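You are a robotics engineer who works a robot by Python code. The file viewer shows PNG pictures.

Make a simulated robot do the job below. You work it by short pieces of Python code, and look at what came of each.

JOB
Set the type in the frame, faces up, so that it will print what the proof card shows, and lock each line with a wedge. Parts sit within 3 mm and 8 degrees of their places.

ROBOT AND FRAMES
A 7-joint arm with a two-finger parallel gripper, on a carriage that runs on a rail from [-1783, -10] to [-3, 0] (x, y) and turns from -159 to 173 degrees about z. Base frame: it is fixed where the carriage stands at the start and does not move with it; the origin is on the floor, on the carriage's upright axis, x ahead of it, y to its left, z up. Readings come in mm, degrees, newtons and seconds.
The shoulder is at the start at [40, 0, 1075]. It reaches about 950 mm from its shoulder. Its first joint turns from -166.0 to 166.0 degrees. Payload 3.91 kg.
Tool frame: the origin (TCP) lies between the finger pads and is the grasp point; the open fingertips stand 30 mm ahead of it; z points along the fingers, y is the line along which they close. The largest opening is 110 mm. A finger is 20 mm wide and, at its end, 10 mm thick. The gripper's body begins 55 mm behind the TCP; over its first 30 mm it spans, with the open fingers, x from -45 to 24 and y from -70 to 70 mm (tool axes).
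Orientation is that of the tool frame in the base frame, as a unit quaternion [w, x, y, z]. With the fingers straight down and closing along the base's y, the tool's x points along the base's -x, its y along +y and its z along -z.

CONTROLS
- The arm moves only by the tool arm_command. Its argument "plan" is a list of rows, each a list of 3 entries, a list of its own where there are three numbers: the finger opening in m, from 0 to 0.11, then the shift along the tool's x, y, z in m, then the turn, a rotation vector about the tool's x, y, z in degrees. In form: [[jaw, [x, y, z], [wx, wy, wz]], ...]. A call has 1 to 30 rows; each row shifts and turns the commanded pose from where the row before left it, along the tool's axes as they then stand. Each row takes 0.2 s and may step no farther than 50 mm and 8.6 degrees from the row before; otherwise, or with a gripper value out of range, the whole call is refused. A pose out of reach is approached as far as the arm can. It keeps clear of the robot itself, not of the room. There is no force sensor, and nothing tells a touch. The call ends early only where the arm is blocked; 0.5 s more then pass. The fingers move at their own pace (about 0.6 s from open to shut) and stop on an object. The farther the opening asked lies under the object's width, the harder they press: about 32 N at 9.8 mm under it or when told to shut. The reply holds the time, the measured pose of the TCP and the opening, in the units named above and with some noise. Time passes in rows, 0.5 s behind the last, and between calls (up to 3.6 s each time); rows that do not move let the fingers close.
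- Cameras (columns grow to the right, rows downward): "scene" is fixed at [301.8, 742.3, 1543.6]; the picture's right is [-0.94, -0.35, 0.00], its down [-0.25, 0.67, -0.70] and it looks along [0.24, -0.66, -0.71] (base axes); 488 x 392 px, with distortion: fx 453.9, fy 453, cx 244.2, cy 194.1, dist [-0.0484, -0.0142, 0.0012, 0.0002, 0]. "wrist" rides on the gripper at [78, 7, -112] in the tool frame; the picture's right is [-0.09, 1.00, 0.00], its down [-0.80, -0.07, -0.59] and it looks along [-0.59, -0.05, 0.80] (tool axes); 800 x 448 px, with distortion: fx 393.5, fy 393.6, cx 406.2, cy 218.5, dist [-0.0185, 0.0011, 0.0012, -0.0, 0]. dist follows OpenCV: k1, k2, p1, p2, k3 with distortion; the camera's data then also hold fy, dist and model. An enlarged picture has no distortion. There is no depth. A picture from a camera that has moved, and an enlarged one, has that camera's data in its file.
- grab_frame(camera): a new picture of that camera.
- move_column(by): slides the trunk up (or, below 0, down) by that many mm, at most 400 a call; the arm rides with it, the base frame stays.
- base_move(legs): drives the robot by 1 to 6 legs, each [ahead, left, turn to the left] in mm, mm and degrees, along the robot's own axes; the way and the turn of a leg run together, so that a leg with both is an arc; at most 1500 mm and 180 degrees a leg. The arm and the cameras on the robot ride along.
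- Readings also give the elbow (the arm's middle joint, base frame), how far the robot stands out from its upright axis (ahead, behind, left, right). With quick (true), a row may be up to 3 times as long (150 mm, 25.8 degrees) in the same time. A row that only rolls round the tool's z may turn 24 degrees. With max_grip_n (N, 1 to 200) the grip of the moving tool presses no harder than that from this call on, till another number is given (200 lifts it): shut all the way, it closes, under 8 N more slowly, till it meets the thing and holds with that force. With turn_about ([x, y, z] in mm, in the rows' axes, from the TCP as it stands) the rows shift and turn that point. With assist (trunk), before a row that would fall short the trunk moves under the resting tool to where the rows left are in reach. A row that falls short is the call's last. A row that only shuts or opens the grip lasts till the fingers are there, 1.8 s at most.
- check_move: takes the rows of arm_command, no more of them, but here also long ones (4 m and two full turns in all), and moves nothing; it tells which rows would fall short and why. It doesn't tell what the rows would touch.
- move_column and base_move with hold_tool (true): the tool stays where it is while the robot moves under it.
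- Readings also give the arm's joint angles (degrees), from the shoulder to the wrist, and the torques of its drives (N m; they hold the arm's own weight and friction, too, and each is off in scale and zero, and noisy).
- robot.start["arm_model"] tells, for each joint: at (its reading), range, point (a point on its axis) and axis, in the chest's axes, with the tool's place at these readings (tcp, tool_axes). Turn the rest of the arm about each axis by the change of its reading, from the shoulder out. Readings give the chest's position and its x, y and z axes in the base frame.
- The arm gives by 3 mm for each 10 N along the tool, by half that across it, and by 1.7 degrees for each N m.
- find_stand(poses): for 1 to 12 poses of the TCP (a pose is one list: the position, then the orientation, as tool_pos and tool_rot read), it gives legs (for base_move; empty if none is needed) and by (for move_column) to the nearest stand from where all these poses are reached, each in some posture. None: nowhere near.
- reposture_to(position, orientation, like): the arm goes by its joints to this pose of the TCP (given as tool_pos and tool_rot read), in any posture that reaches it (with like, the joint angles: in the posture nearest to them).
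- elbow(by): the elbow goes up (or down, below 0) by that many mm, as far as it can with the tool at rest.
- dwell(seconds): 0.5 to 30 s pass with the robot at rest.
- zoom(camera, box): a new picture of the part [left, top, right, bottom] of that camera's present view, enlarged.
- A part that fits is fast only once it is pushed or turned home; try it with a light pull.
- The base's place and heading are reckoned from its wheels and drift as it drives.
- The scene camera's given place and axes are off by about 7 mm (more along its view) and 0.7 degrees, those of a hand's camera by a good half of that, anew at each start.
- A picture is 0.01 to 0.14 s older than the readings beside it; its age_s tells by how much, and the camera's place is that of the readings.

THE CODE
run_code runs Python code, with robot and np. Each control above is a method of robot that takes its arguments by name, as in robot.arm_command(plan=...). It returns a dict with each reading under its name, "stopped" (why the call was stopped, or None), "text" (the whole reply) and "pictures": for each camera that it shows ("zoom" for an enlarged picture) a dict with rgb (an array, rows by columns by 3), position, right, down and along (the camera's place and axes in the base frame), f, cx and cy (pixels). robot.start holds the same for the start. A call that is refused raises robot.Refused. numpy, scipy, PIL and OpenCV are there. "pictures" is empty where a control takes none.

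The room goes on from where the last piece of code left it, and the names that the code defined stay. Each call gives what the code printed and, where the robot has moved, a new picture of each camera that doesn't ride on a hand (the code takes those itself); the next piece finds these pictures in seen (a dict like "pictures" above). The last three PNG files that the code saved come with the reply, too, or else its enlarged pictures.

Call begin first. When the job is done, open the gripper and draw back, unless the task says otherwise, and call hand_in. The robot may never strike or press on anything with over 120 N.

Request:
begin()

```text
The code runs in /workdir/runs/start0.
time: 0.0
tool_pos: [410.9, -208.5, 1115.9]
tool_rot: [0.0, 0.0, 1.0, -0.001]
finger_gap: 109.9
joint angles: [17.4, 7.5, -13.1, 109.0, 1.9, 63.7, -31.3]
joint torques: [0.31, -17.36, -0.7, -10.75, -0.1, 0.03, 0.0]
elbow: [119.0, -33.7, 1445.6]
trunk travel left (down, up): [-520.0, 70.0]
robot x, y, heading: [0.7, -2.3, 0.1]
stands out: [466.0, 1994.0, 252.0, 279.0]
chest position: [-0.7, -0.5, 1075.3]
chest axes: [[1.0, 0.0, 0.0], [0.0, 1.0, 0.0], [0.0, 0.0, 1.0]]
at 0 s; pictures: scene
```

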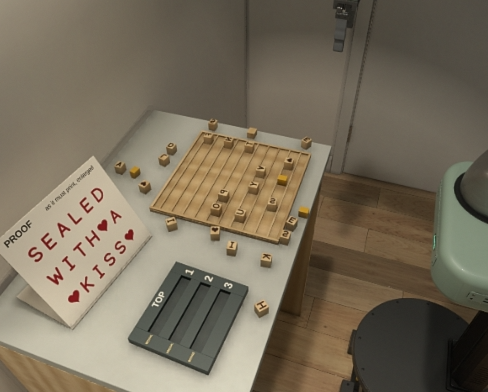

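```python
import numpy as np, cv2
from PIL import Image
print({k:(v if k not in('pictures',) else None) for k,v in robot.start.items()})
def save(p,name): Image.fromarray(np.asarray(p['rgb']).astype(np.uint8)).save(name)
r=robot.grab_frame(camera='wrist'); p=r['pictures']['wrist']; save(p,'w0.png'); print({k:v for k,v in p.items() if k!='rgb'})
r=robot.zoom(camera='scene',box=[0,140,170,340]); save(r['pictures']['zoom'],'z1.png')
r=robot.zoom(camera='scene',box=[100,100,340,290]); save(r['pictures']['zoom'],'z2.png')
print({k:v for k,v in r['pictures']['zoom'].items() if k!='rgb'},r['pictures']['zoom']['rgb'].shape)
```

```text
{'stopped': None, 'text': 'time: 0.0\ntool_pos: [410.9, -208.5, 1115.9]\ntool_rot: [0.0, 0.0, 1.0, -0.001]\nfinger_gap: 109.9\njoint angles: [17.4, 7.5, -13.1, 109.0, 1.9, 63.7, -31.3]\njoint torques: [0.31, -17.36, -0.7, -10.75, -0.1, 0.03, 0.0]\nelbow: [119.0, -33.7, 1445.6]\ntrunk travel left (down, up): [-520.0, 70.0]\nrobot x, y, heading: [0.7, -2.3, 0.1]\nstands out: [466.0, 1994.0, 252.0, 279.0]\nchest position: [-0.7, -0.5, 1075.3]\nchest axes: [[1.0, 0.0, 0.0], [0.0, 1.0, 0.0], [0.0, 0.0, 1.0]]', 'time': 0.0, 'tool_pos': [410.9, -208.5, 1115.9], 'tool_rot': [0.0, 0.0, 1.0, -0.001], 'finger_gap': 109.9, 'joint angles': [17.4, 7.5, -13.1, 109.0, 1.9, 63.7, -31.3], 'joint torques': [0.31, -17.36, -0.7, -10.75, -0.1, 0.03, 0.0], 'elbow': [119.0, -33.7, 1445.6], 'trunk travel left (down, up)': [-520.0, 70.0], 'robot x, y, heading': [0.7, -2.3, 0.1], 'stands out': [466.0, 1994.0, 252.0, 279.0], 'chest position': [-0.7, -0.5, 1075.3], 'chest axes': [[1.0, 0.0, 0.0], [0.0, 1.0, 0.0], [0.0, 0.0, 1.0]], 'pictures': None, 'arm_model': {'at': [17.38, 7.55, -13.14, 108.95, 1.91, 63.71, -31.25], 'range': [[-164.0, 164.0], [-84.0, 118.0], [-147.0, 147.0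], [2.0, 147.0], [-164.0, 164.0], [-115.0, 115.0], [-172.0, 172.0]], 'point': [[40.0, 0.0, -160.0], [40.0, 0.0, 0.0], [54.3, -4.5, 113.0], [119.9, -34.0, 371.9], [223.2, -95.2, 354.7], [410.8, -209.0, 246.3], [410.8, -209.0, 176.3]], 'axis': [[0.0, 0.0, -1.0], [0.2987, 0.9544, 0.0], [0.1254, -0.0392, 0.9913], [0.5059, 0.8621, -0.0299], [0.7664, -0.4651, -0.443], [0.5188, 0.8549, -0.0001], [-0.0001, 0.0, -1.0]], 'slides': [False, False, False, False, False, False, False], 'tcp': [410.8, -209.0, 41.3], 'tool_axes': [[-1.0, -0.0001, 0.0001], [-0.0001, 1.0, 0.0], [-0.0001, 0.0, -1.0]]}}
{'position': array([ 332.7, -201.8, 1227.1]), 'right': array([8.770e-02, 9.961e-01, 8.000e-04]), 'down': array([ 0.8017, -0.0711,  0.5935]), 'along': array([ 0.5913, -0.0515, -0.8048]), 'f': 393.5, 'cx': 406.2, 'cy': 218.5, 'fy': 393.6, 'dist': array([-0.0185,  0.0011,  0.0012, -0.    ,  0.    ]), 'model': 'radial', 'age_s': 0.047}
{'position': array([ 301.8,  742.3, 1543.6]), 'right': array([-0.938 , -0.3466,  0.    ]), 'down': array([-0.246 ,  0.6657, -0.7045]), 'along': array([ 0.2442, -0.6608, -0.7097]), 'f': 916.8, 'cx': 293.6, 'cy': 194.1, 'age_s': 0.098} (392, 488, 3)
at 0 s; pictures: w0.png, z1.png, z2.png
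```

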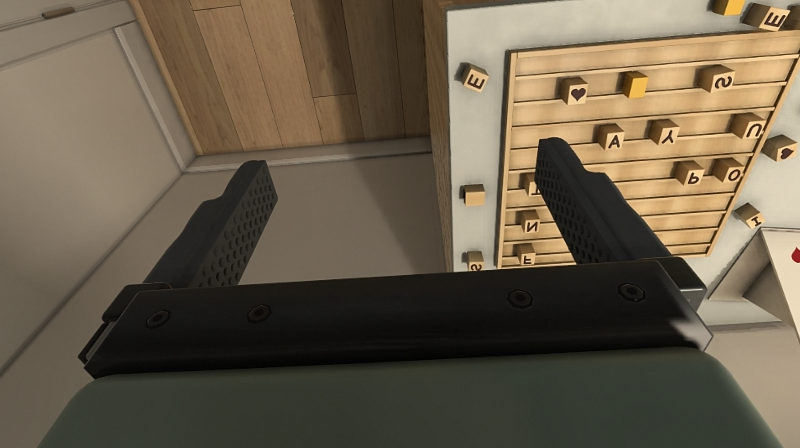

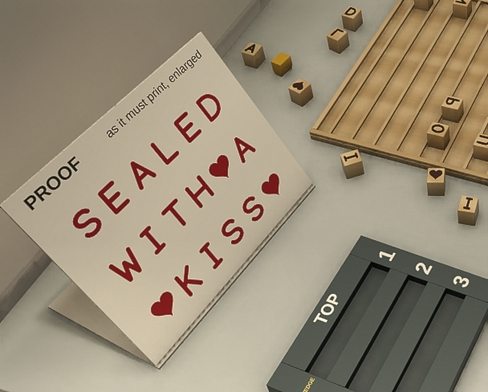

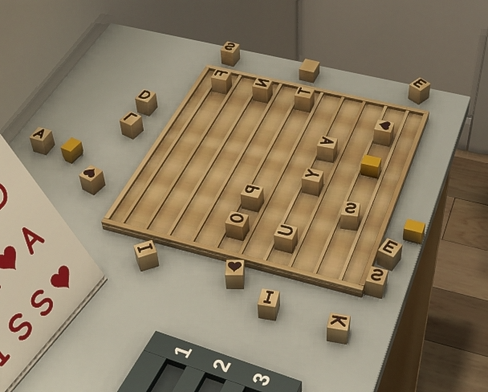

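```python
r=robot.zoom(camera='scene',box=[115,250,275,385]); save(r['pictures']['zoom'],'z1.png')
r=robot.zoom(camera='scene',box=[10,175,150,315]); save(r['pictures']['zoom'],'z2.png')
r=robot.zoom(camera='scene',box=[205,190,325,290]); save(r['pictures']['zoom'],'z3.png')
```

```text
at 0 s; pictures: z1.png, z2.png, z3.png
```

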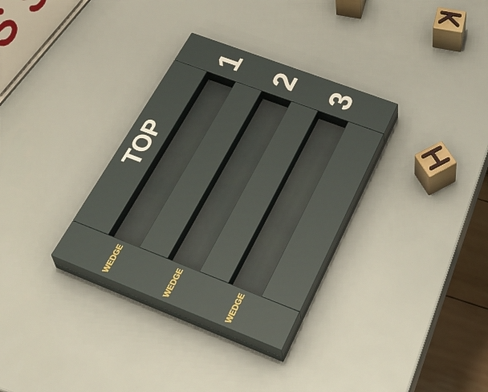

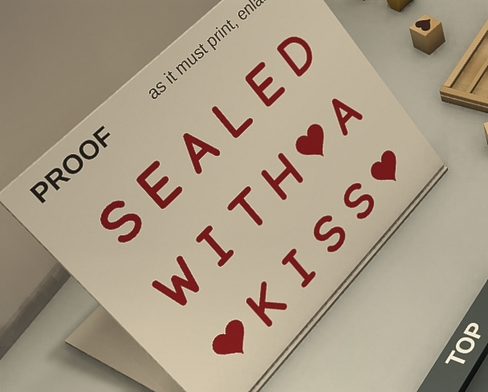

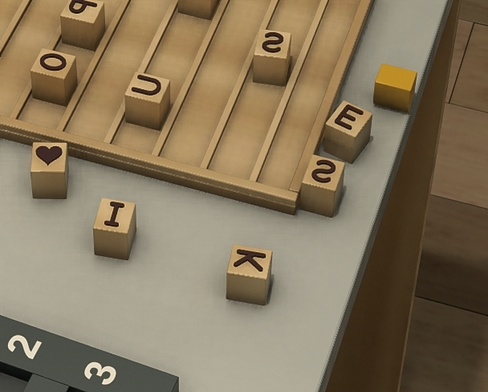

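```python
from scipy.spatial.transform import Rotation as Rot
import pickle
def q2R(q): return Rot.from_quat([q[1],q[2],q[3],q[0]]).as_matrix()
def R2q(R):
    q=Rot.from_matrix(R).as_quat(); return [q[3],q[0],q[1],q[2]]
def Kof(p):
    K=np.array([[p['f'],0,p['cx']],[0,p.get('fy',p['f']),p['cy']],[0,0,1.]])
    d=np.array(p.get('dist',np.zeros(5)),float); return K,d
def Rc(p): return np.array([p['right'],p['down'],p['along']],float).T
def ray(p,uv):
    K,d=Kof(p); n=cv2.undistortPoints(np.array(uv,float).reshape(-1,1,2),K,d).reshape(-1,2)
    v=np.c_[n,np.ones(len(n))]@Rc(p).T
    return v/np.linalg.norm(v,axis=1,keepdims=True)
def onz(p,uv,z):
    v=ray(p,uv); o=np.array(p['position'],float)
    return o+v*((z-o[2])/v[:,2])[:,None]
def proj(p,X):
    X=np.array(X,float).reshape(-1,3); K,d=Kof(p)
    c=(X-np.array(p['position']))@Rc(p)
    return cv2.projectPoints(c,np.zeros(3),np.zeros(3),K,d)[0].reshape(-1,2)
def tri(obs):
    A=np.zeros((3,3));b=np.zeros(3)
    for p,uv in obs:
        v=ray(p,uv)[0];M=np.eye(3)-np.outer(v,v);A+=M;b+=M@np.array(p['position'])
    X=np.linalg.solve(A,b)
    return X,[np.round(proj(p,X)[0]-uv,1) for p,uv in obs]
W0=p
S0=robot.grab_frame(camera='scene')['pictures']['scene']
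print(tri([(W0,(447,10)),(S0,(331,146))]))
print(tri([(W0,(476,80)),(S0,(307,141))]))
print(tri([(W0,(577,94)),(S0,(289,159))]))
for z in (800,850): print(onz(S0,[(331,146),(152,110),(176,262),(248,286),(209,368),(128,336),(95,156),(152,236),(72,328)],z).round())
```

```text
(array([ 400.47159175, -168.82577563,  818.34347658]), [array([0.1, 5.7]), array([1.8, 0.7])])
(array([ 460.20062998, -143.76126995,  836.80330869]), [array([-0.1,  3.1]), array([1. , 0.6])])
(array([478.80772444, -47.22383971, 849.53882147]), [array([-0.4,  3.9]), array([1.3, 0.8])])
[[ 408. -193.  800.]
 [ 921. -176.  800.]
 [ 620.  278.  800.]
 [ 464.  281.  800.]
 [ 470.  457.  800.]
 [ 628.  454.  800.]
 [ 960.   53.  800.]
 [ 698.  235.  800.]
 [ 731.  477.  800.]]
[[ 401. -130.  850.]
 [ 879. -114.  850.]
 [ 598.  310.  850.]
 [ 453.  312.  850.]
 [ 459.  476.  850.]
 [ 606.  473.  850.]
 [ 916.   99.  850.]
 [ 671.  269.  850.]
 [ 702.  494.  850.]]
at 0 s; pictures: none, as the robot has not moved
```

```python
ST={'r':robot.start,'jaw':0.11}
def upd(r):
    ST['r']=r
    if r.get('stopped'): print('STOPPED:',r['stopped'])
    return r
def cur():
    r=ST['r']; return np.array(r['tool_pos'],float),q2R(r['tool_rot'])
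R_DOWN=np.diag([-1.,1,-1])
def Rz(a): return Rot.from_euler('z',a,degrees=True).as_matrix()
def Rtool(yaw=0,tilt=0):
    # yaw about base z; tilt>0 turns the camera's view toward the vertical
    return Rz(yaw)@R_DOWN@Rot.from_euler('y',tilt,degrees=True).as_matrix()
def rows_to(P0,R0,P1,R1,jaw,step=40,astep=8):
    rv=Rot.from_matrix(R0.T@R1).as_rotvec()
    n=int(max(1,np.ceil(np.linalg.norm(P1-P0)/step),np.ceil(np.degrees(np.linalg.norm(rv))/astep)))
    rows=[];R=R0
    for i in range(n):
        rows.append([float(jaw),(R.T@(P1-P0)/n/1000).tolist(),np.degrees(rv/n).tolist()])
        R=R@Rot.from_rotvec(rv/n).as_matrix()
    return rows
def go(P,R=None,jaw=None,step=40,astep=8,**kw):
    P0,R0=cur()
    if R is None:R=R0
    if jaw is None: jaw=ST['jaw']
    ST['jaw']=jaw
    rows=rows_to(P0,R0,np.array(P,float),R,jaw,step,astep)
    for i in range(0,len(rows),30):
        r=upd(robot.arm_command(plan=rows[i:i+30],**kw))
        if r.get('stopped'):break
    return r
def err(P,R):
    P0,R0=cur(); return (P0-P).round(1),np.degrees(Rot.from_matrix(R0@R.T).as_rotvec()).round(2)
def wrist(name=None):
    r=robot.grab_frame(camera='wrist'); p=r['pictures']['wrist']
    if name: save(p,name)
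    return p
print(Rtool(0,15)[:,2])
P=np.array([450,0,1090.]);R=Rtool(0,0)
r=go(P,R); print(r['text'],err(P,R),r['pictures'].keys())
r2=robot.grab_frame(camera='wrist');print(r2['text'],r2.keys())
W1=wrist('w1.png')
```

```text
[-0.25881905  0.         -0.96592583]
time: 1.7
tool_pos: [450.3, 0.2, 1090.2]
tool_rot: [0.0, 0.0, 1.0, -0.002]
finger_gap: 109.9
joint angles: [-0.5, 6.7, -0.3, 114.3, -0.1, 59.1, 0.2]
joint torques: [0.83, -17.08, -0.67, -10.17, -0.07, -0.06, -0.09]
elbow: [122.5, -0.0, 1448.0]
joints allow a turn about the tool's z of: [170.0, -170.0]
trunk travel left (down, up): [-520.0, 70.0]
robot x, y, heading: [0.7, -2.3, 0.1]
stands out: [495.0, 1994.0, 252.0, 209.0]
chest position: [-0.8, -0.6, 1075.3]
chest axes: [[1.0, 0.0, 0.0001], [0.0, 1.0, 0.0001], [-0.0001, -0.0001, 1.0]] (array([0.3, 0.2, 0.2]), array([-0.23,  0.  ,  0.  ])) dict_keys([])
taken dict_keys(['stopped', 'text', 'taken', 'pictures'])
at 2 s; pictures: scene, w1.png
```

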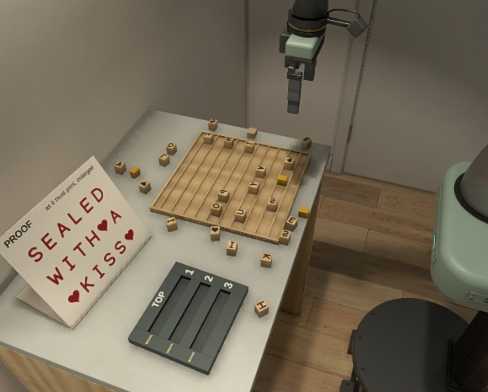

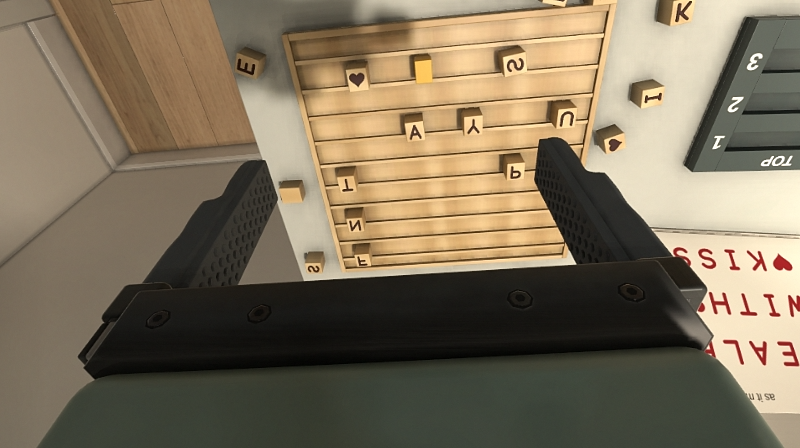

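```python
VIEWS=[]
def shot(name=None):
    p=wrist(name); P,R=cur(); p['tP']=P; p['tR']=R; VIEWS.append(p); return p
for i,(P,yaw,t) in enumerate([((500,-20,1090),0,25),((700,-20,1100),0,25),((520,280,1090),0,25)]):
    R=Rtool(yaw,t); r=go(P,R); print(err(np.array(P),R),r['joint angles'])
    shot(f's{i}.png')
```

```text
(array([ 0.6, -2.3, -0.3]), array([ 0.56,  0.07, -0.12])) [1.5, 27.0, -1.3, 88.4, 0.0, 89.7, -2.7]
(array([-42.2,   0.2,  -3.9]), array([-0.2 , -0.4 ,  0.16])) [1.2, 58.6, -1.1, 30.7, -0.1, 115.3, -2.1]
(array([-1.5,  1.4,  1.7]), array([ 0.14, -0.29,  0.09])) [-23.7, 40.3, 4.9, 65.6, 8.2, 96.1, 27.2]
at 7 s; pictures: scene, s0.png, s1.png, s2.png
```

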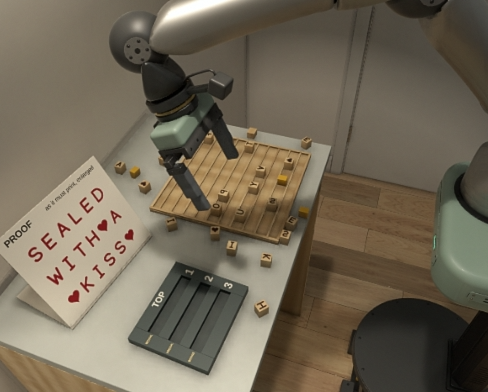

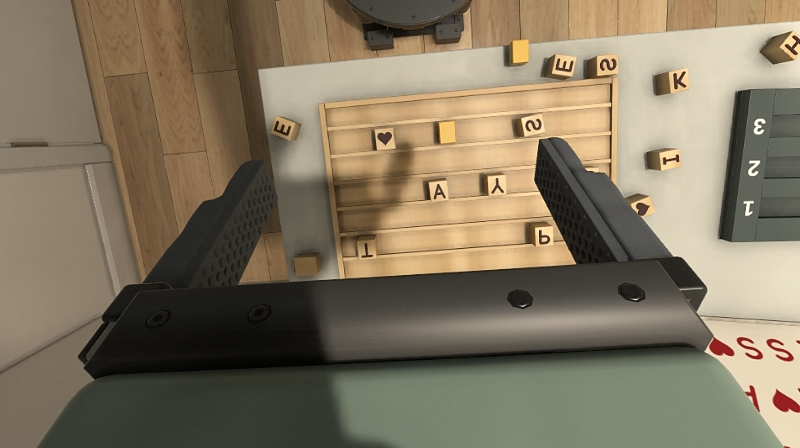

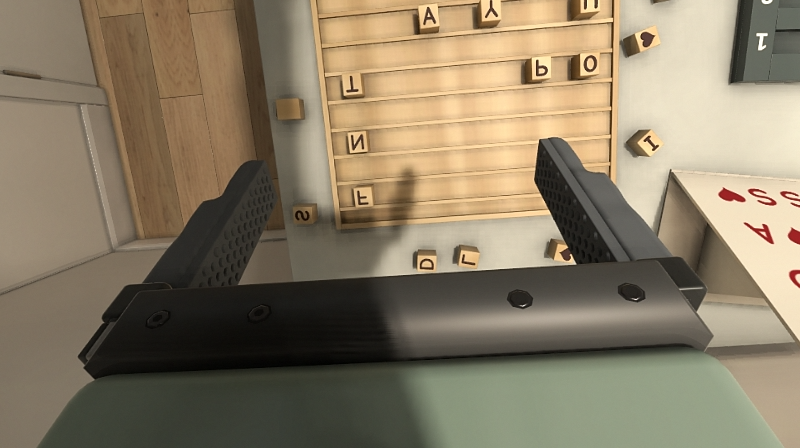

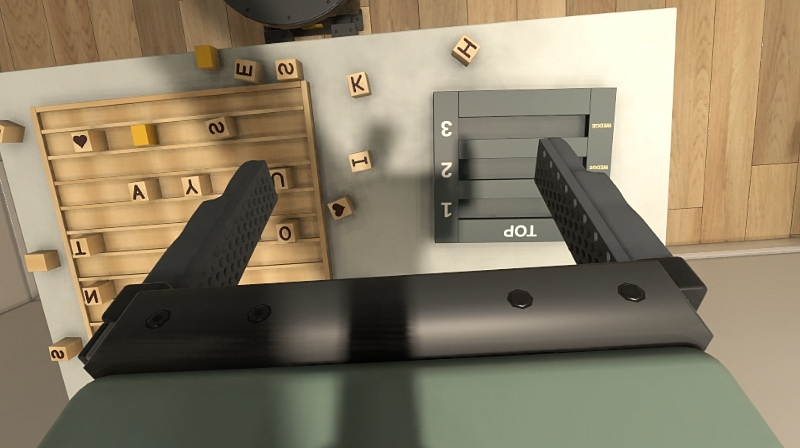

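```python
def zm(box,name=None,cam='wrist'):
    r=robot.zoom(camera=cam,box=[int(b) for b in box]); p=r['pictures']['zoom']
    if name: save(p,name)
    P,R=cur(); p['tP']=P; p['tR']=R
    return p
def zat(X,half=60,name=None):
    p=wrist(); u,v=proj(p,X)[0]
    hw=half*800/448
    u=np.clip(u,hw,800-hw); v=np.clip(v,half,448-half)
    return zm([u-hw,v-half,u+hw,v+half],name)
print(tri([(VIEWS[0],(306,264)),(VIEWS[1],(289,108)),(VIEWS[2],(38,261))]))
print(tri([(VIEWS[0],(438,190)),(VIEWS[1],(429,17)),(VIEWS[2],(139,191))]))
print(tri([(VIEWS[0],(680,82)),(VIEWS[2],(358,84))]))
print(tri([(VIEWS[0],(721,240)),(VIEWS[1],(731,81)),(VIEWS[2],(435,242))]))
print(tri([(VIEWS[0],(259,69)),(W0,(447,10))]))
zm([236,118,272,146],'z1.png','scene')
R=Rtool(0,10); go((560,-190,1020),R)
shot('s0.png')
z=zat((640,-135,835),40,'z2.png'); print(z['rgb'].shape,z['f'])
```

```text
(array([ 595.51155405, -141.88892552,  832.02498057]), [array([ 0.3, -0.4]), array([-0.7, -0.7]), array([0.5, 0.9])])
(array([527.05596128,   0.87313106, 844.05506344]), [array([ 0.3, -0.4]), array([-0.9, -1.1]), array([0.7, 1.2])])
(array([443.2141316 , 232.03519568, 837.84917636]), [array([ 0.2, -1.7]), array([0.1, 1.6])])
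(array([604.84195652, 293.94437712, 819.88599209]), [array([ 0.2, -1.1]), array([1.2, 2.4]), array([-1.2, -1.1])])
(array([ 395.67404228, -168.3376476 ,  815.60802436]), [array([-0.2,  0.5]), array([ 0.3, -0.5])])
(448, 800, 3) 2196.9
at 10 s; pictures: scene, z1.png, s0.png, z2.png
```

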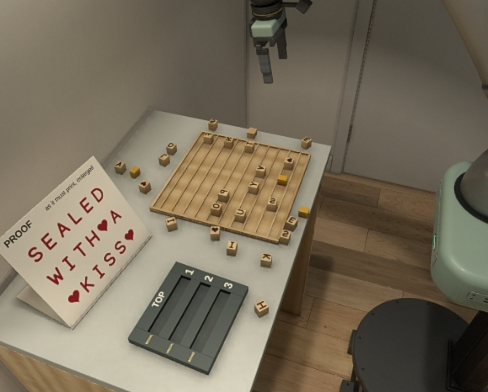

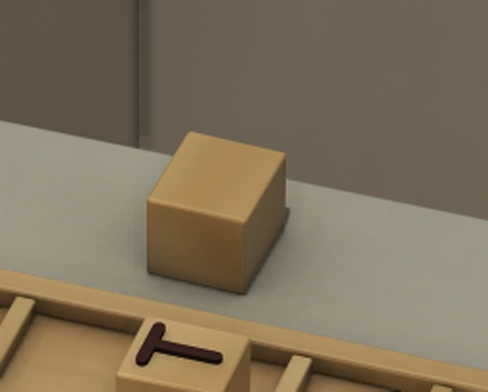

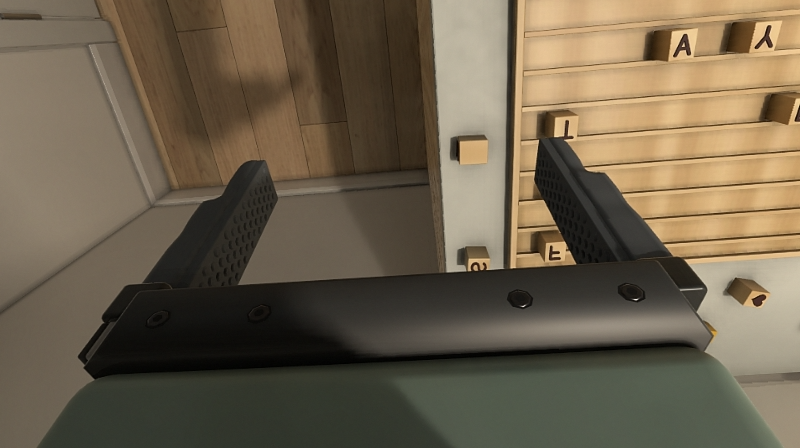

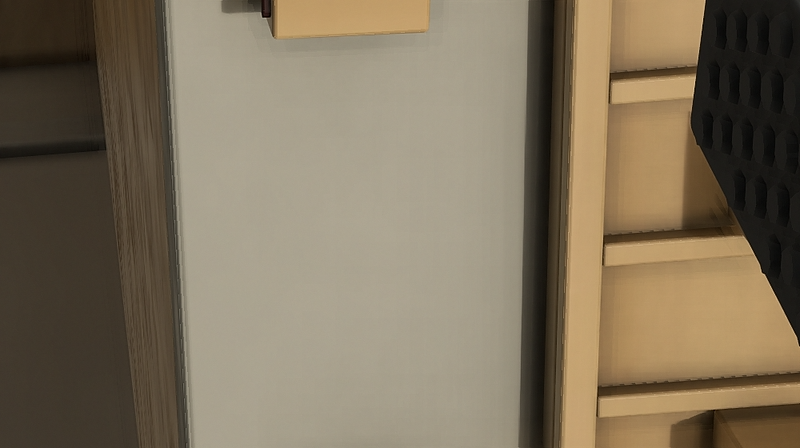

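```python
R=Rtool(0,10); go((560,-290,960),R)
shot('s0.png')
z=zat((595,-145,828),38,'z2.png')
```

```text
at 11 s; pictures: scene, s0.png, z2.png
```

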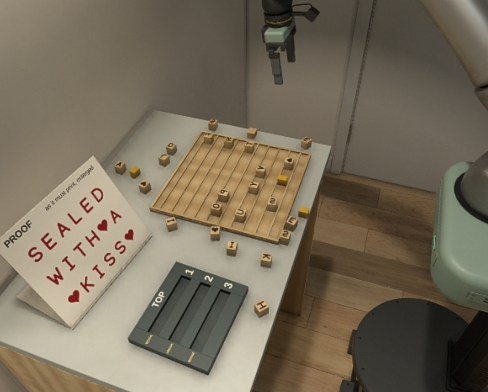

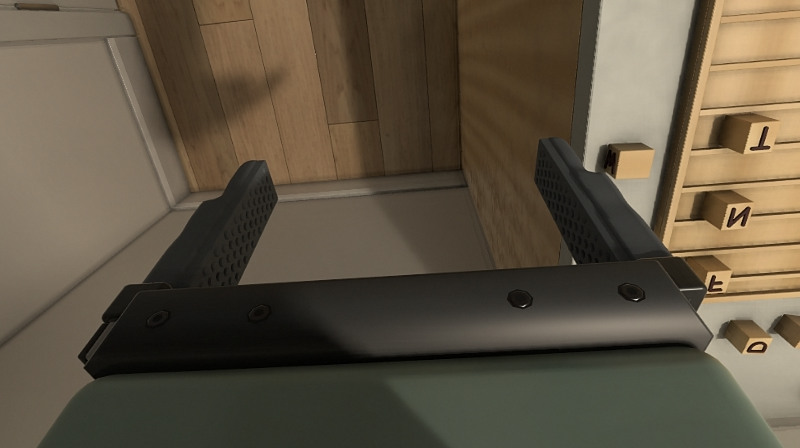

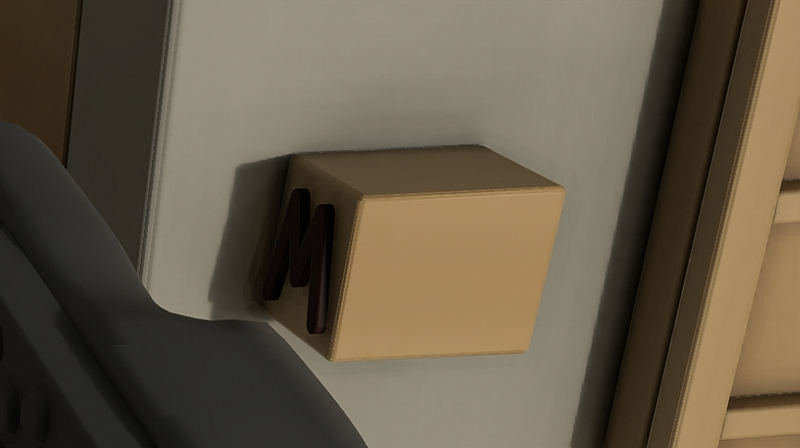

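```python
CAMP=np.array([78,7,-112.])
p=VIEWS[-1]; CR0=p['tR'].T@Rc(p); CP0=p['tR'].T@(p['position']-p['tP'])
for p in VIEWS: print((p['tR'].T@(p['position']-p['tP'])).round(2), np.degrees(Rot.from_matrix(CR0.T@p['tR'].T@Rc(p)).as_rotvec()).round(2))
def look_pose(X,R,dist,uv=(400,110)):
    n=np.array([(uv[0]-406.2)/393.5,(uv[1]-218.5)/393.5,1]); n/=np.linalg.norm(n)
    return np.array(X,float)-R@(CP0+CR0@n*dist)
go((520,-200,1050),Rtool(0,0))
T=np.array([540,330,830.])
R=Rtool(0,10); P=look_pose(T,R,250); print(P)
go((P[0],P[1],1050),R); go(P,R); print(err(P,R))
shot('s0.png')
zm([250,0,650,224],'z1.png')
```

```text
[  78.07    7.86 -112.11] [ 0.02 -0.03  0.03]
[  77.33    7.   -111.56] [ 0.17  0.11 -0.07]
[  77.66    6.86 -111.86] [-0.02 -0.11 -0.04]
[  77.92    7.3  -111.83] [-0.07 -0.07 -0.08]
[  76.87    7.1  -110.34] [ 0. -0. -0.]
[549.29664634 334.53236549 953.20655885]
(array([ 0.9, -1.7, -1.8]), array([ 0.  , -0.02,  0.  ]))
at 16 s; pictures: scene, s0.png, z1.png
```

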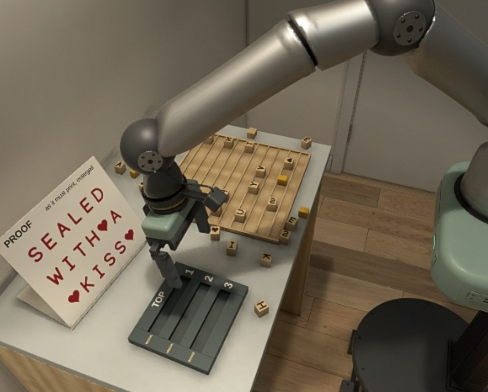

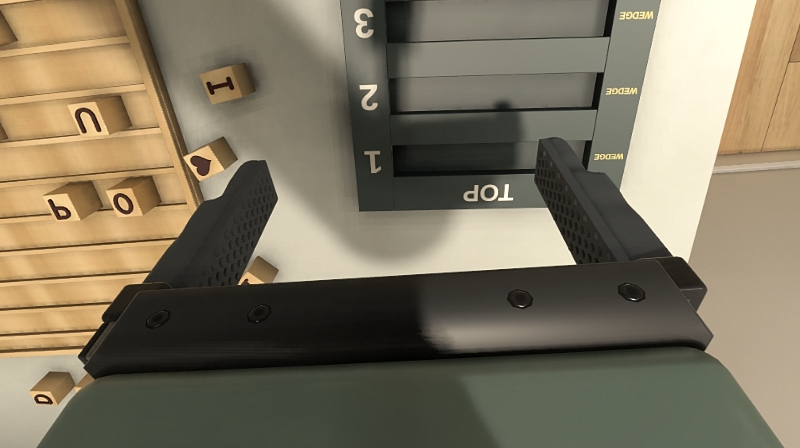

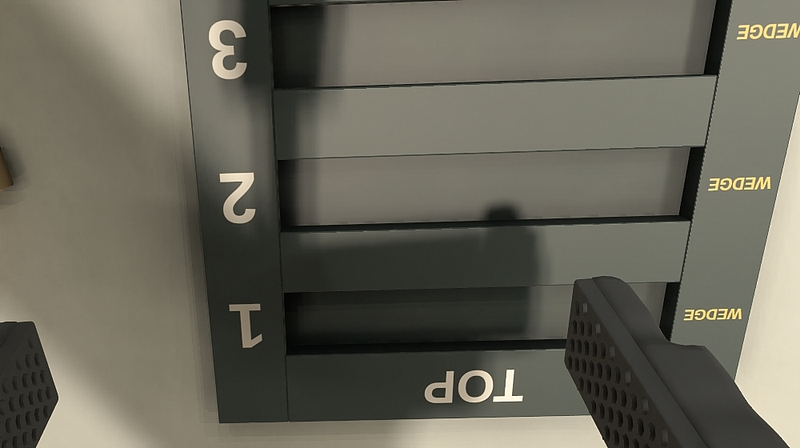

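```python
print(ST['r']['tool_pos'],VIEWS[-1]['position'])
for i in range(6):
    r=upd(robot.dwell(seconds=0.5)); p=wrist(); P,R=cur()
    print(r['time'],r['tool_pos'],r['tool_rot'],p['position'],p['along'],(R.T@(p['position']-P)).round(2),r['joint angles'])
for i in range(3):
    p=wrist(); print(p['position'],p['along'],p['right'])
for i in range(3):
    r=upd(robot.arm_command(plan=[[0.11,[0,0,0],[0,0,0]]])); print(r['time'],r['tool_pos'],r['tool_rot'])
```

```text
[550.2, 332.8, 951.4] [ 492.2  341.1 1075.3]
16.8 [550.1, 333.6, 951.6] [-0.086, 0.0, 0.996, 0.0] [ 491.7  340.9 1075.8] [ 0.444  -0.0544 -0.8944] [  78.83    7.3  -112.35] [-27.7, 48.3, 6.5, 71.7, 0.5, 68.6, 32.2]
17.3 [550.1, 333.7, 951.7] [-0.086, 0.0, 0.996, 0.0] [ 492.5  339.1 1074.4] [ 0.4441 -0.0534 -0.8943] [  77.78    5.4  -111.01] [-27.7, 48.3, 6.5, 71.7, 0.5, 68.6, 32.2]
17.8 [550.1, 333.7, 951.6] [-0.086, 0.0, 0.996, 0.0] [ 492.5  339.1 1074.4] [ 0.4441 -0.0534 -0.8943] [  77.8     5.4  -111.11] [-27.7, 48.3, 6.5, 71.7, 0.5, 68.6, 32.2]
18.3 [550.1, 333.7, 951.6] [-0.086, 0.0, 0.996, 0.0] [ 492.5  339.1 1074.4] [ 0.4441 -0.0535 -0.8944] [  77.8     5.4  -111.11] [-27.7, 48.3, 6.5, 71.7, 0.5, 68.6, 32.2]
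18.8 [550.1, 333.6, 951.6] [-0.086, 0.0, 0.996, 0.0] [ 492.5  339.1 1074.4] [ 0.4441 -0.0535 -0.8944] [  77.8     5.5  -111.11] [-27.7, 48.3, 6.5, 71.7, 0.5, 68.6, 32.2]
19.3 [550.1, 333.7, 951.6] [-0.086, 0.0, 0.996, 0.0] [ 492.5  339.1 1074.4] [ 0.4441 -0.0534 -0.8944] [  77.8     5.4  -111.11] [-27.7, 48.3, 6.5, 71.7, 0.5, 68.6, 32.2]
[ 492.5  339.1 1074.4] [ 0.4441 -0.0534 -0.8944] [ 0.0866  0.9961 -0.0165]
[ 492.5  339.1 1074.4] [ 0.4441 -0.0534 -0.8944] [ 0.0866  0.9961 -0.0165]
[ 492.5  339.1 1074.4] [ 0.4441 -0.0534 -0.8944] [ 0.0866  0.9961 -0.0165]
19.6 [550.1, 333.7, 951.6] [-0.086, 0.0, 0.996, 0.0]
19.9 [550.1, 333.7, 951.6] [-0.086, 0.0, 0.996, 0.0]
20.2 [550.1, 333.7, 951.6] [-0.086, 0.0, 0.996, 0.0]
at 20 s; pictures: scene
```

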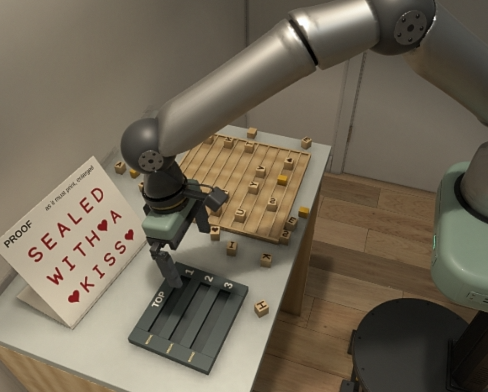

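```python
ST['P'],ST['R']=cur()
LOG=[]
def go(P,R=None,jaw=None,step=40,astep=8,settle=0,**kw):
    P0,R0=ST['P'],ST['R']
    if R is None:R=R0
    if jaw is None: jaw=ST['jaw']
    ST['jaw']=jaw; P=np.array(P,float)
    rows=rows_to(P0,R0,P,R,jaw,step,astep)+[[float(jaw),[0,0,0],[0,0,0]]]*settle
    for i in range(0,len(rows),30):
        r=upd(robot.arm_command(plan=rows[i:i+30],**kw))
        if r.get('stopped'):break
    ST['P'],ST['R']=P,R
    e=err(P,R); LOG.append((P,R,e,r['joint angles']))
    if r.get('stopped') or np.linalg.norm(e[0])>6 or np.linalg.norm(e[1])>2:
        print('OFF',e,r['text']); ST['P'],ST['R']=cur(); raise RuntimeError('off target')
    return r
def shot(name=None):
    p=wrist(name); P,R=cur(); p['tP']=P; p['tR']=R; p['cP']=ST['P'].copy(); p['cR']=ST['R'].copy(); p['q']=ST['r']['joint angles']; VIEWS.append(p); return p
CP0=np.array([77.7,7,-111.7])
CR0=Rot.from_matrix([p['tR'].T@Rc(p) for p in VIEWS]).mean().as_matrix()
T=np.array([535,355,830.])
CAL=[]
for yaw,t,d,uv in [(0,10,270,(400,110)),(0,-12,300,(400,130)),(0,28,260,(380,110)),(-45,15,260,(400,120)),(-90,5,280,(400,110)),(-90,22,330,(250,90)),(-40,0,350,(560,80)),(40,10,260,(400,120)),(90,5,280,(400,110)),(90,22,300,(400,140)),(120,5,290,(400,110)),(60,-10,300,(380,110)),(0,5,240,(400,110))]:
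    R=Rtool(yaw,t); P=look_pose(T,R,d,uv)
    print(P.round(),end=' ')
    assert P[2]>915 and P[0]<640
    r=go(P,R,settle=2); p=shot(); CAL.append(p)
    print(err(P,R),(p['position']-P-R@CP0).round(1),r['joint angles'])
Image.fromarray(np.vstack([np.hstack([cv2.resize(p['rgb'],(400,224)) for p in CAL[i:i+3]]) for i in (0,3,6,9)])).save('m.png')
```

```text
[541. 361. 971.] (array([0.2, 0.6, 0.7]), array([ 0.  , -0.13,  0.  ])) [ 0.5  0.5 -1.4] [-30.2, 48.3, 6.8, 68.4, 0.6, 71.7, 34.8]
[460. 363. 980.] (array([0.6, 0.3, 0.7]), array([ 0.01,  0.18, -0.11])) [ 0.8 -1.2  0.9] [-44.4, 30.1, -0.7, 99.8, -11.5, 42.0, 51.8]
[584. 373. 952.] (array([ 0.6, -1.2,  1. ]), array([0.  , 0.02, 0.  ])) [ 0.1 -0.4  0.6] [-28.8, 77.5, 9.6, 16.7, 5.7, 109.8, 33.6]
[549. 350. 960.] (array([-0.2, -1.3,  0.8]), array([ 0.36,  0.29, -0.11])) [1.1 0.1 0.4] [-28.0, 46.2, 2.7, 74.7, 14.4, 63.9, 68.1]
[541. 364. 981.] (array([-1. ,  0.3,  1.3]), array([0.03, 0.16, 0.01])) [-0.6  2.1 -0.6] [-42.5, 42.0, -12.6, 79.0, 14.9, 58.0, 115.7]
[ 653.  295. 1001.] Traceback (most recent call last):
  File "code10", line 27, in <module>
    assert P[2]>915 and P[0]<640
           ^^^^^^^^^^^^^^^^^^^^^
AssertionError
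at 28 s; pictures: scene
```

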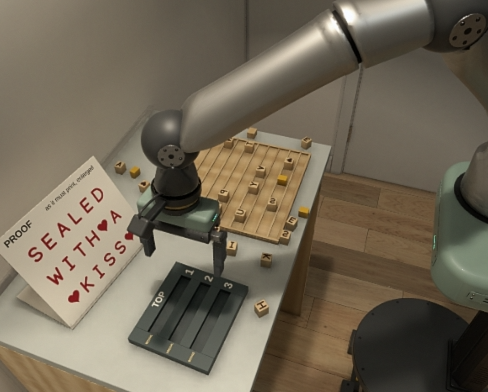

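```python
for yaw,t,d,uv in [(-90,18,320,(520,90)),(-40,0,350,(560,80)),(40,10,260,(400,120)),(90,5,280,(400,110)),(90,20,300,(360,140)),(120,5,290,(400,110)),(60,-10,300,(380,110)),(0,5,240,(400,110))]:
    R=Rtool(yaw,t); P=look_pose(T,R,d,uv)
    print(P.round(),end=' ')
    if not( P[2]>915 and P[0]<620): continue
    r=go(P,R,settle=2); p=shot(); CAL.append(p)
    print(err(P,R),(p['position']-P-R@CP0).round(1),r['joint angles'])
print(len(CAL))
Image.fromarray(np.vstack([np.hstack([cv2.resize(p['rgb'],(400,224)) for p in CAL[i:i+3]]) for i in (0,3,6,9)])).save('m.png')
```

```text
[ 452.  324. 1011.] (array([-1. , -0.2,  1.3]), array([-0.26,  0.01, -0.08])) [0.1 2.  0.4] [-37.5, 23.7, -6.2, 106.1, 25.8, 43.7, 104.3]
[ 436.  282. 1032.] (array([ 0.9, -0.1,  1.3]), array([0.01, 0.36, 0.01])) [ 1.1 -0.3 -0.9] [-38.4, 21.2, -3.7, 104.2, 1.9, 55.0, 73.7]
[533. 361. 960.] (array([-0.2, -0.1,  0.9]), array([-0.11,  0.22, -0.08])) [0.5 0.7 0.7] [-29.5, 49.4, 12.4, 69.0, -10.1, 73.0, 2.5]
[529. 346. 981.] (array([-0.5, -0.8, -0.2]), array([-0.02,  0.  ,  0.08])) [-0.7 -0.4 -0.7] [-22.9, 43.1, 22.1, 79.1, -20.8, 64.7, -40.5]
[496. 366. 994.] (array([-0.6,  0.9,  1. ]), array([0.29, 0.17, 0.05])) [ 1.5 -0.6  0.1] [-33.2, 45.8, 18.0, 72.5, -26.2, 79.9, -33.9]
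[535. 342. 991.] (array([-0.4, -0.9,  1.5]), array([-0.18,  0.2 ,  0.03])) [1.4 0.2 0.6] [-19.0, 42.8, 27.8, 79.8, -26.1, 64.6, -67.5]
[488. 317. 990.] (array([-0.6,  0.7,  0.8]), array([ 0.01,  0.07, -0.02])) [-0.5 -0.3  1.3] [-18.2, 29.6, 20.2, 100.8, -8.0, 42.4, -19.3]
[537. 359. 943.] (array([-1.6, -0.8,  0.5]), array([-0.23,  0.16,  0.01])) [-0.7  0.1  1.2] [-32.7, 46.8, 3.6, 75.5, 0.3, 62.1, 35.2]
13
at 43 s; pictures: scene, m.png
```

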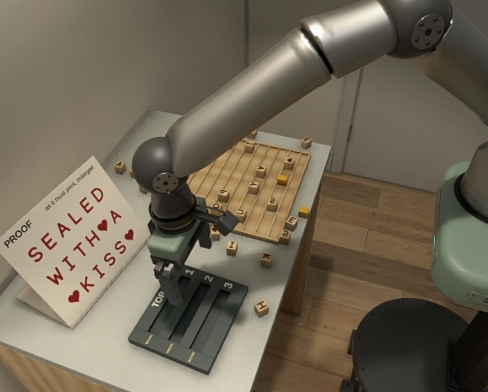

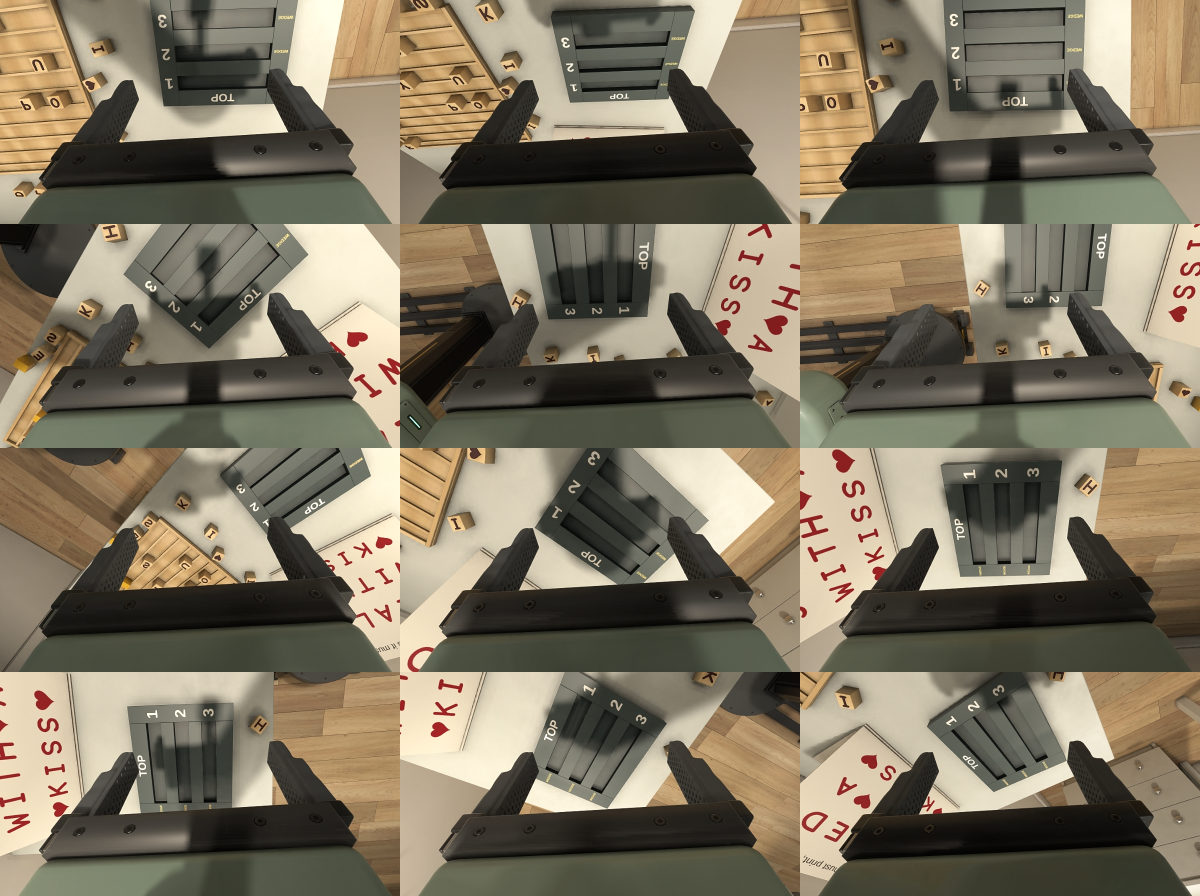

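```python
def ortho(p,c,z,hx,hy,s):
    # top view: up=+x, right=-y ; s px/mm
    H=int(2*hx*s);Wd=int(2*hy*s)
    ii,jj=np.mgrid[0:H,0:Wd]
    X=c[0]+hx-(ii+.5)/s; Y=c[1]+hy-(jj+.5)/s
    C=(np.stack([X,Y,np.full_like(X,z)],-1)-np.array(p['position']))@Rc(p)
    K,d=Kof(p); x=C[...,0]/C[...,2]; y=C[...,1]/C[...,2]; r2=x*x+y*y
    k=1+d[0]*r2+d[1]*r2*r2
    xd=x*k+2*d[2]*x*y+d[3]*(r2+2*x*x); yd=y*k+d[2]*(r2+2*y*y)+2*d[3]*x*y
    return cv2.remap(np.ascontiguousarray(p['rgb']),(K[0,0]*xd+K[0,2]).astype(np.float32),(K[1,1]*yd+K[1,2]).astype(np.float32),cv2.INTER_CUBIC)
def o2w(uv,c,hx,hy,s): 
    uv=np.array(uv,float).reshape(-1,2); return np.c_[c[0]+hx-(uv[:,1]+.5)/s,c[1]+hy-(uv[:,0]+.5)/s]
def w2o(X,c,hx,hy,s):
    X=np.array(X,float); X=X.reshape(-1,X.shape[-1]); return np.c_[(c[1]+hy-X[:,1])*s-.5,(c[0]+hx-X[:,0])*s-.5]
O=[ortho(p,(535,380),825,90,100,2) for p in CAL]
Image.fromarray(np.vstack([np.hstack(O[i:i+4]) for i in (0,4,8)])).save('m.png')
```

```text
at 43 s; pictures: m.png
```

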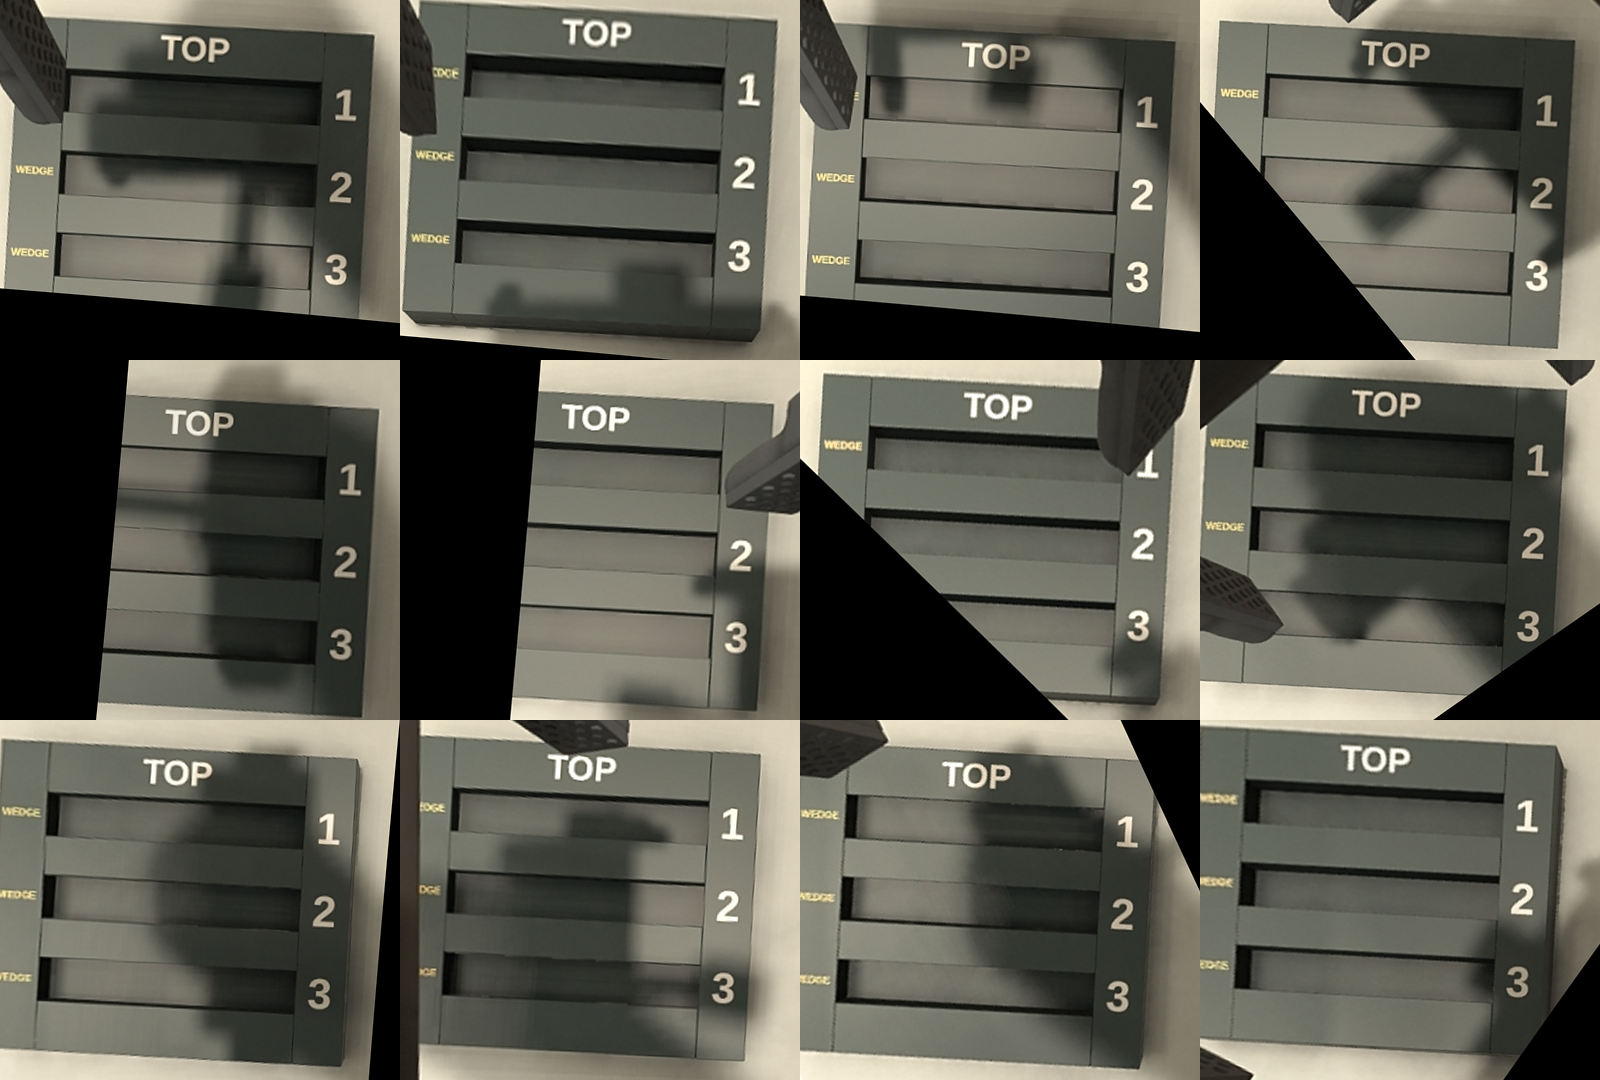

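```python
from scipy.optimize import least_squares
def hp(img,s):
    g=np.log(img[...,0].astype(np.float32)+25); 
    g=cv2.GaussianBlur(g,(0,0),0.35*s)
    return g-cv2.GaussianBlur(g,(0,0),1.6*s)
def subpix(m):
    _,v,_,(x,y)=cv2.minMaxLoc(m); dx=dy=0
    if 0<x<m.shape[1]-1: dx=.5*(m[y,x-1]-m[y,x+1])/(m[y,x-1]-2*m[y,x]+m[y,x+1])
    if 0<y<m.shape[0]-1: dy=.5*(m[y-1,x]-m[y+1,x])/(m[y-1,x]-2*m[y,x]+m[y+1,x])
    return v,x+dx,y+dy
C=(535,380);HX,HY,S=95,115,4
ref=ortho(CAL[2],C,825,HX,HY,S); refh=hp(ref,S)
ref3=hp(ortho(CAL[3],C,825,HX,HY,S),S)
f0={'1':((346,112),9,11),'2':((341,195),9,11),'3':((337,278),9,11),'TOP':((196,55),19,9),'w2':((35,177),11,5),'w3':((31,260),11,5),'w1':((39,93),11,5)}
TM={}
for k,(uv,hw,hh) in f0.items():
    X=o2w(uv,(535,380),90,100,2); u,v=np.round(w2o(X,C,HX,HY,S)[0]).astype(int)
    src=ref3 if k=='w1' else refh
    TM[k]=(src[v-hh*S:v+hh*S+1,u-hw*S:u+hw*S+1].copy(),o2w((u,v),C,HX,HY,S)[0],hw,hh)
def match(p,z=825,pos=None,rad=16,thr=0.8):
    h=hp(ortho(p,C,z,HX,HY,S),S); out={}
    for k,(t,X,hw,hh) in TM.items():
        if pos is not None: X=pos[k][:2]
        u,v=np.round(w2o(X,C,HX,HY,S)[0]).astype(int)
        u0=max(0,u-(hw+rad)*S);v0=max(0,v-(hh+rad)*S)
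        m=cv2.matchTemplate(h[v0:v+(hh+rad)*S,u0:u+(hw+rad)*S],t,cv2.TM_CCOEFF_NORMED)
        sc,x,y=subpix(m)
        if sc>thr:
            Xw=o2w((u0+x+hw*S,v0+y+hh*S),C,HX,HY,S)[0]
            out[k]=proj(p,[Xw[0],Xw[1],z])[0]
    return out
OBS=[match(p) for p in CAL]
print([list(o) for o in OBS])
keys=list(TM)
def mkcam(p,P,R,cp,cr):
    q=dict(p); M=R@cr; q['position']=P+R@cp; q['right'],q['down'],q['along']=M.T; return q
def basepose(p,mode):
    Pc=np.array(p['position']); U,_,Vt=np.linalg.svd(Rc(p)); Rk=U@Vt@CR0.T; Pk=Pc-Rk@CP0
    if mode=='cmd': return p['cP'],p['cR']
    if mode=='tool': return p['tP'],p['tR']
    if mode=='cam': return Pk,Rk
    R=Rot.from_matrix([p['cR'],p['tR'],Rk]).mean().as_matrix(); return (p['cP']+p['tP']+Pk)/3,R
def fit(mode,sp=0.6,sr=0.12):
    B=[basepose(p,mode) for p in CAL]; n=len(CAL)
    def unpack(x):
        cp=CP0+x[:3]; cr=CR0@Rot.from_rotvec(np.radians(x[3:6])).as_matrix()
        pts={k:np.r_[x[7+2*i:9+2*i],x[6]] for i,k in enumerate(keys)}
        d=x[7+2*len(keys):].reshape(n,6); return cp,cr,pts,d
    def res(x):
        cp,cr,pts,d=unpack(x); out=[]
        for p,(P,R),o,di in zip(CAL,B,OBS,d):
            q=mkcam(p,P+di[:3],Rot.from_rotvec(np.radians(di[3:])).as_matrix()@R,cp,cr)
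            if o: out.append(((proj(q,[pts[k] for k in o])-np.array(list(o.values())))/0.15).ravel())
        out+=[(d[:,:3]/sp).ravel(),(d[:,3:]/sr).ravel(),x[:3]/4,x[3:6]/0.5]
        return np.concatenate(out)
    x0=np.r_[np.zeros(6),825,np.concatenate([TM[k][1] for k in keys]),np.zeros(6*n)]
    s=least_squares(res,x0,loss='soft_l1',f_scale=2); cp,cr,pts,d=unpack(s.x)
    cov=np.linalg.inv(s.jac.T@s.jac)
    print(mode,'cost',round(s.cost,1),s.x[:7].round(2),'sd',np.sqrt(np.diag(cov))[:7].round(2),'dstd',d.std(0).round(2))
    return cp,cr,pts,d
for m in ('cmd','tool','cam','avg'): F=fit(m)
print(F[2])
```

```text
[['1', '2', '3', 'TOP', 'w2', 'w3'], ['1', '2', '3', 'TOP', 'w2', 'w3'], ['1', '2', '3', 'TOP', 'w2', 'w3'], ['1', '2', '3', 'TOP', 'w2', 'w1'], ['1', '2', '3', 'TOP'], ['2', '3', 'TOP'], ['2', '3', 'TOP', 'w1'], ['1', '2', '3', 'TOP', 'w2', 'w1'], ['1', '2', '3', 'TOP', 'w2', 'w3', 'w1'], ['1', '2', '3', 'TOP'], ['1', '2', '3', 'TOP', 'w2', 'w3', 'w1'], ['1', '2', '3', 'TOP', 'w2', 'w3', 'w1'], ['1', '2', '3', 'TOP', 'w2', 'w3']]
cmd cost 347.5 [ 3.49e+00  1.05e+00 -4.37e+00  4.00e-02  2.50e-01  4.00e-02  8.38e+02] sd [0.53 0.45 1.53 0.07 0.12 0.18 1.05] dstd [0.47 0.28 0.58 0.06 0.08 0.07]
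tool cost 348.8 [ 3.4600e+00  1.1700e+00 -2.2100e+00 -1.0000e-02  2.1000e-01  1.1000e-01
  8.3771e+02] sd [0.54 0.46 1.55 0.07 0.12 0.18 1.07] dstd [0.35 0.51 0.66 0.07 0.06 0.05]
cam cost 338.0 [ 2.7200e+00  1.0100e+00 -1.4100e+00  2.0000e-02  3.5000e-01 -1.3000e-01
  8.3688e+02] sd [0.51 0.45 1.47 0.07 0.12 0.17 1.  ] dstd [0.41 0.39 0.34 0.06 0.04 0.03]
avg cost 336.8 [ 3.2300e+00  1.0800e+00 -2.6800e+00  1.0000e-02  2.7000e-01  0.0000e+00
  8.3754e+02] sd [0.51 0.45 1.46 0.07 0.12 0.17 0.99] dstd [0.25 0.23 0.42 0.05 0.05 0.04]
{'1': array([567.51522   , 311.68360373, 837.53584819]), '2': array([527.42708561, 314.00441437, 837.53584819]), '3': array([487.34522523, 315.87069147, 837.53584819]), 'TOP': array([595.02240032, 384.10706676, 837.53584819]), 'w2': array([535.95931211, 462.09867388, 837.53584819]), 'w3': array([495.68930609, 463.94101921, 837.53584819]), 'w1': array([575.66676185, 459.81065616, 837.53584819])}
at 43 s; pictures: none, as the robot has not moved
```

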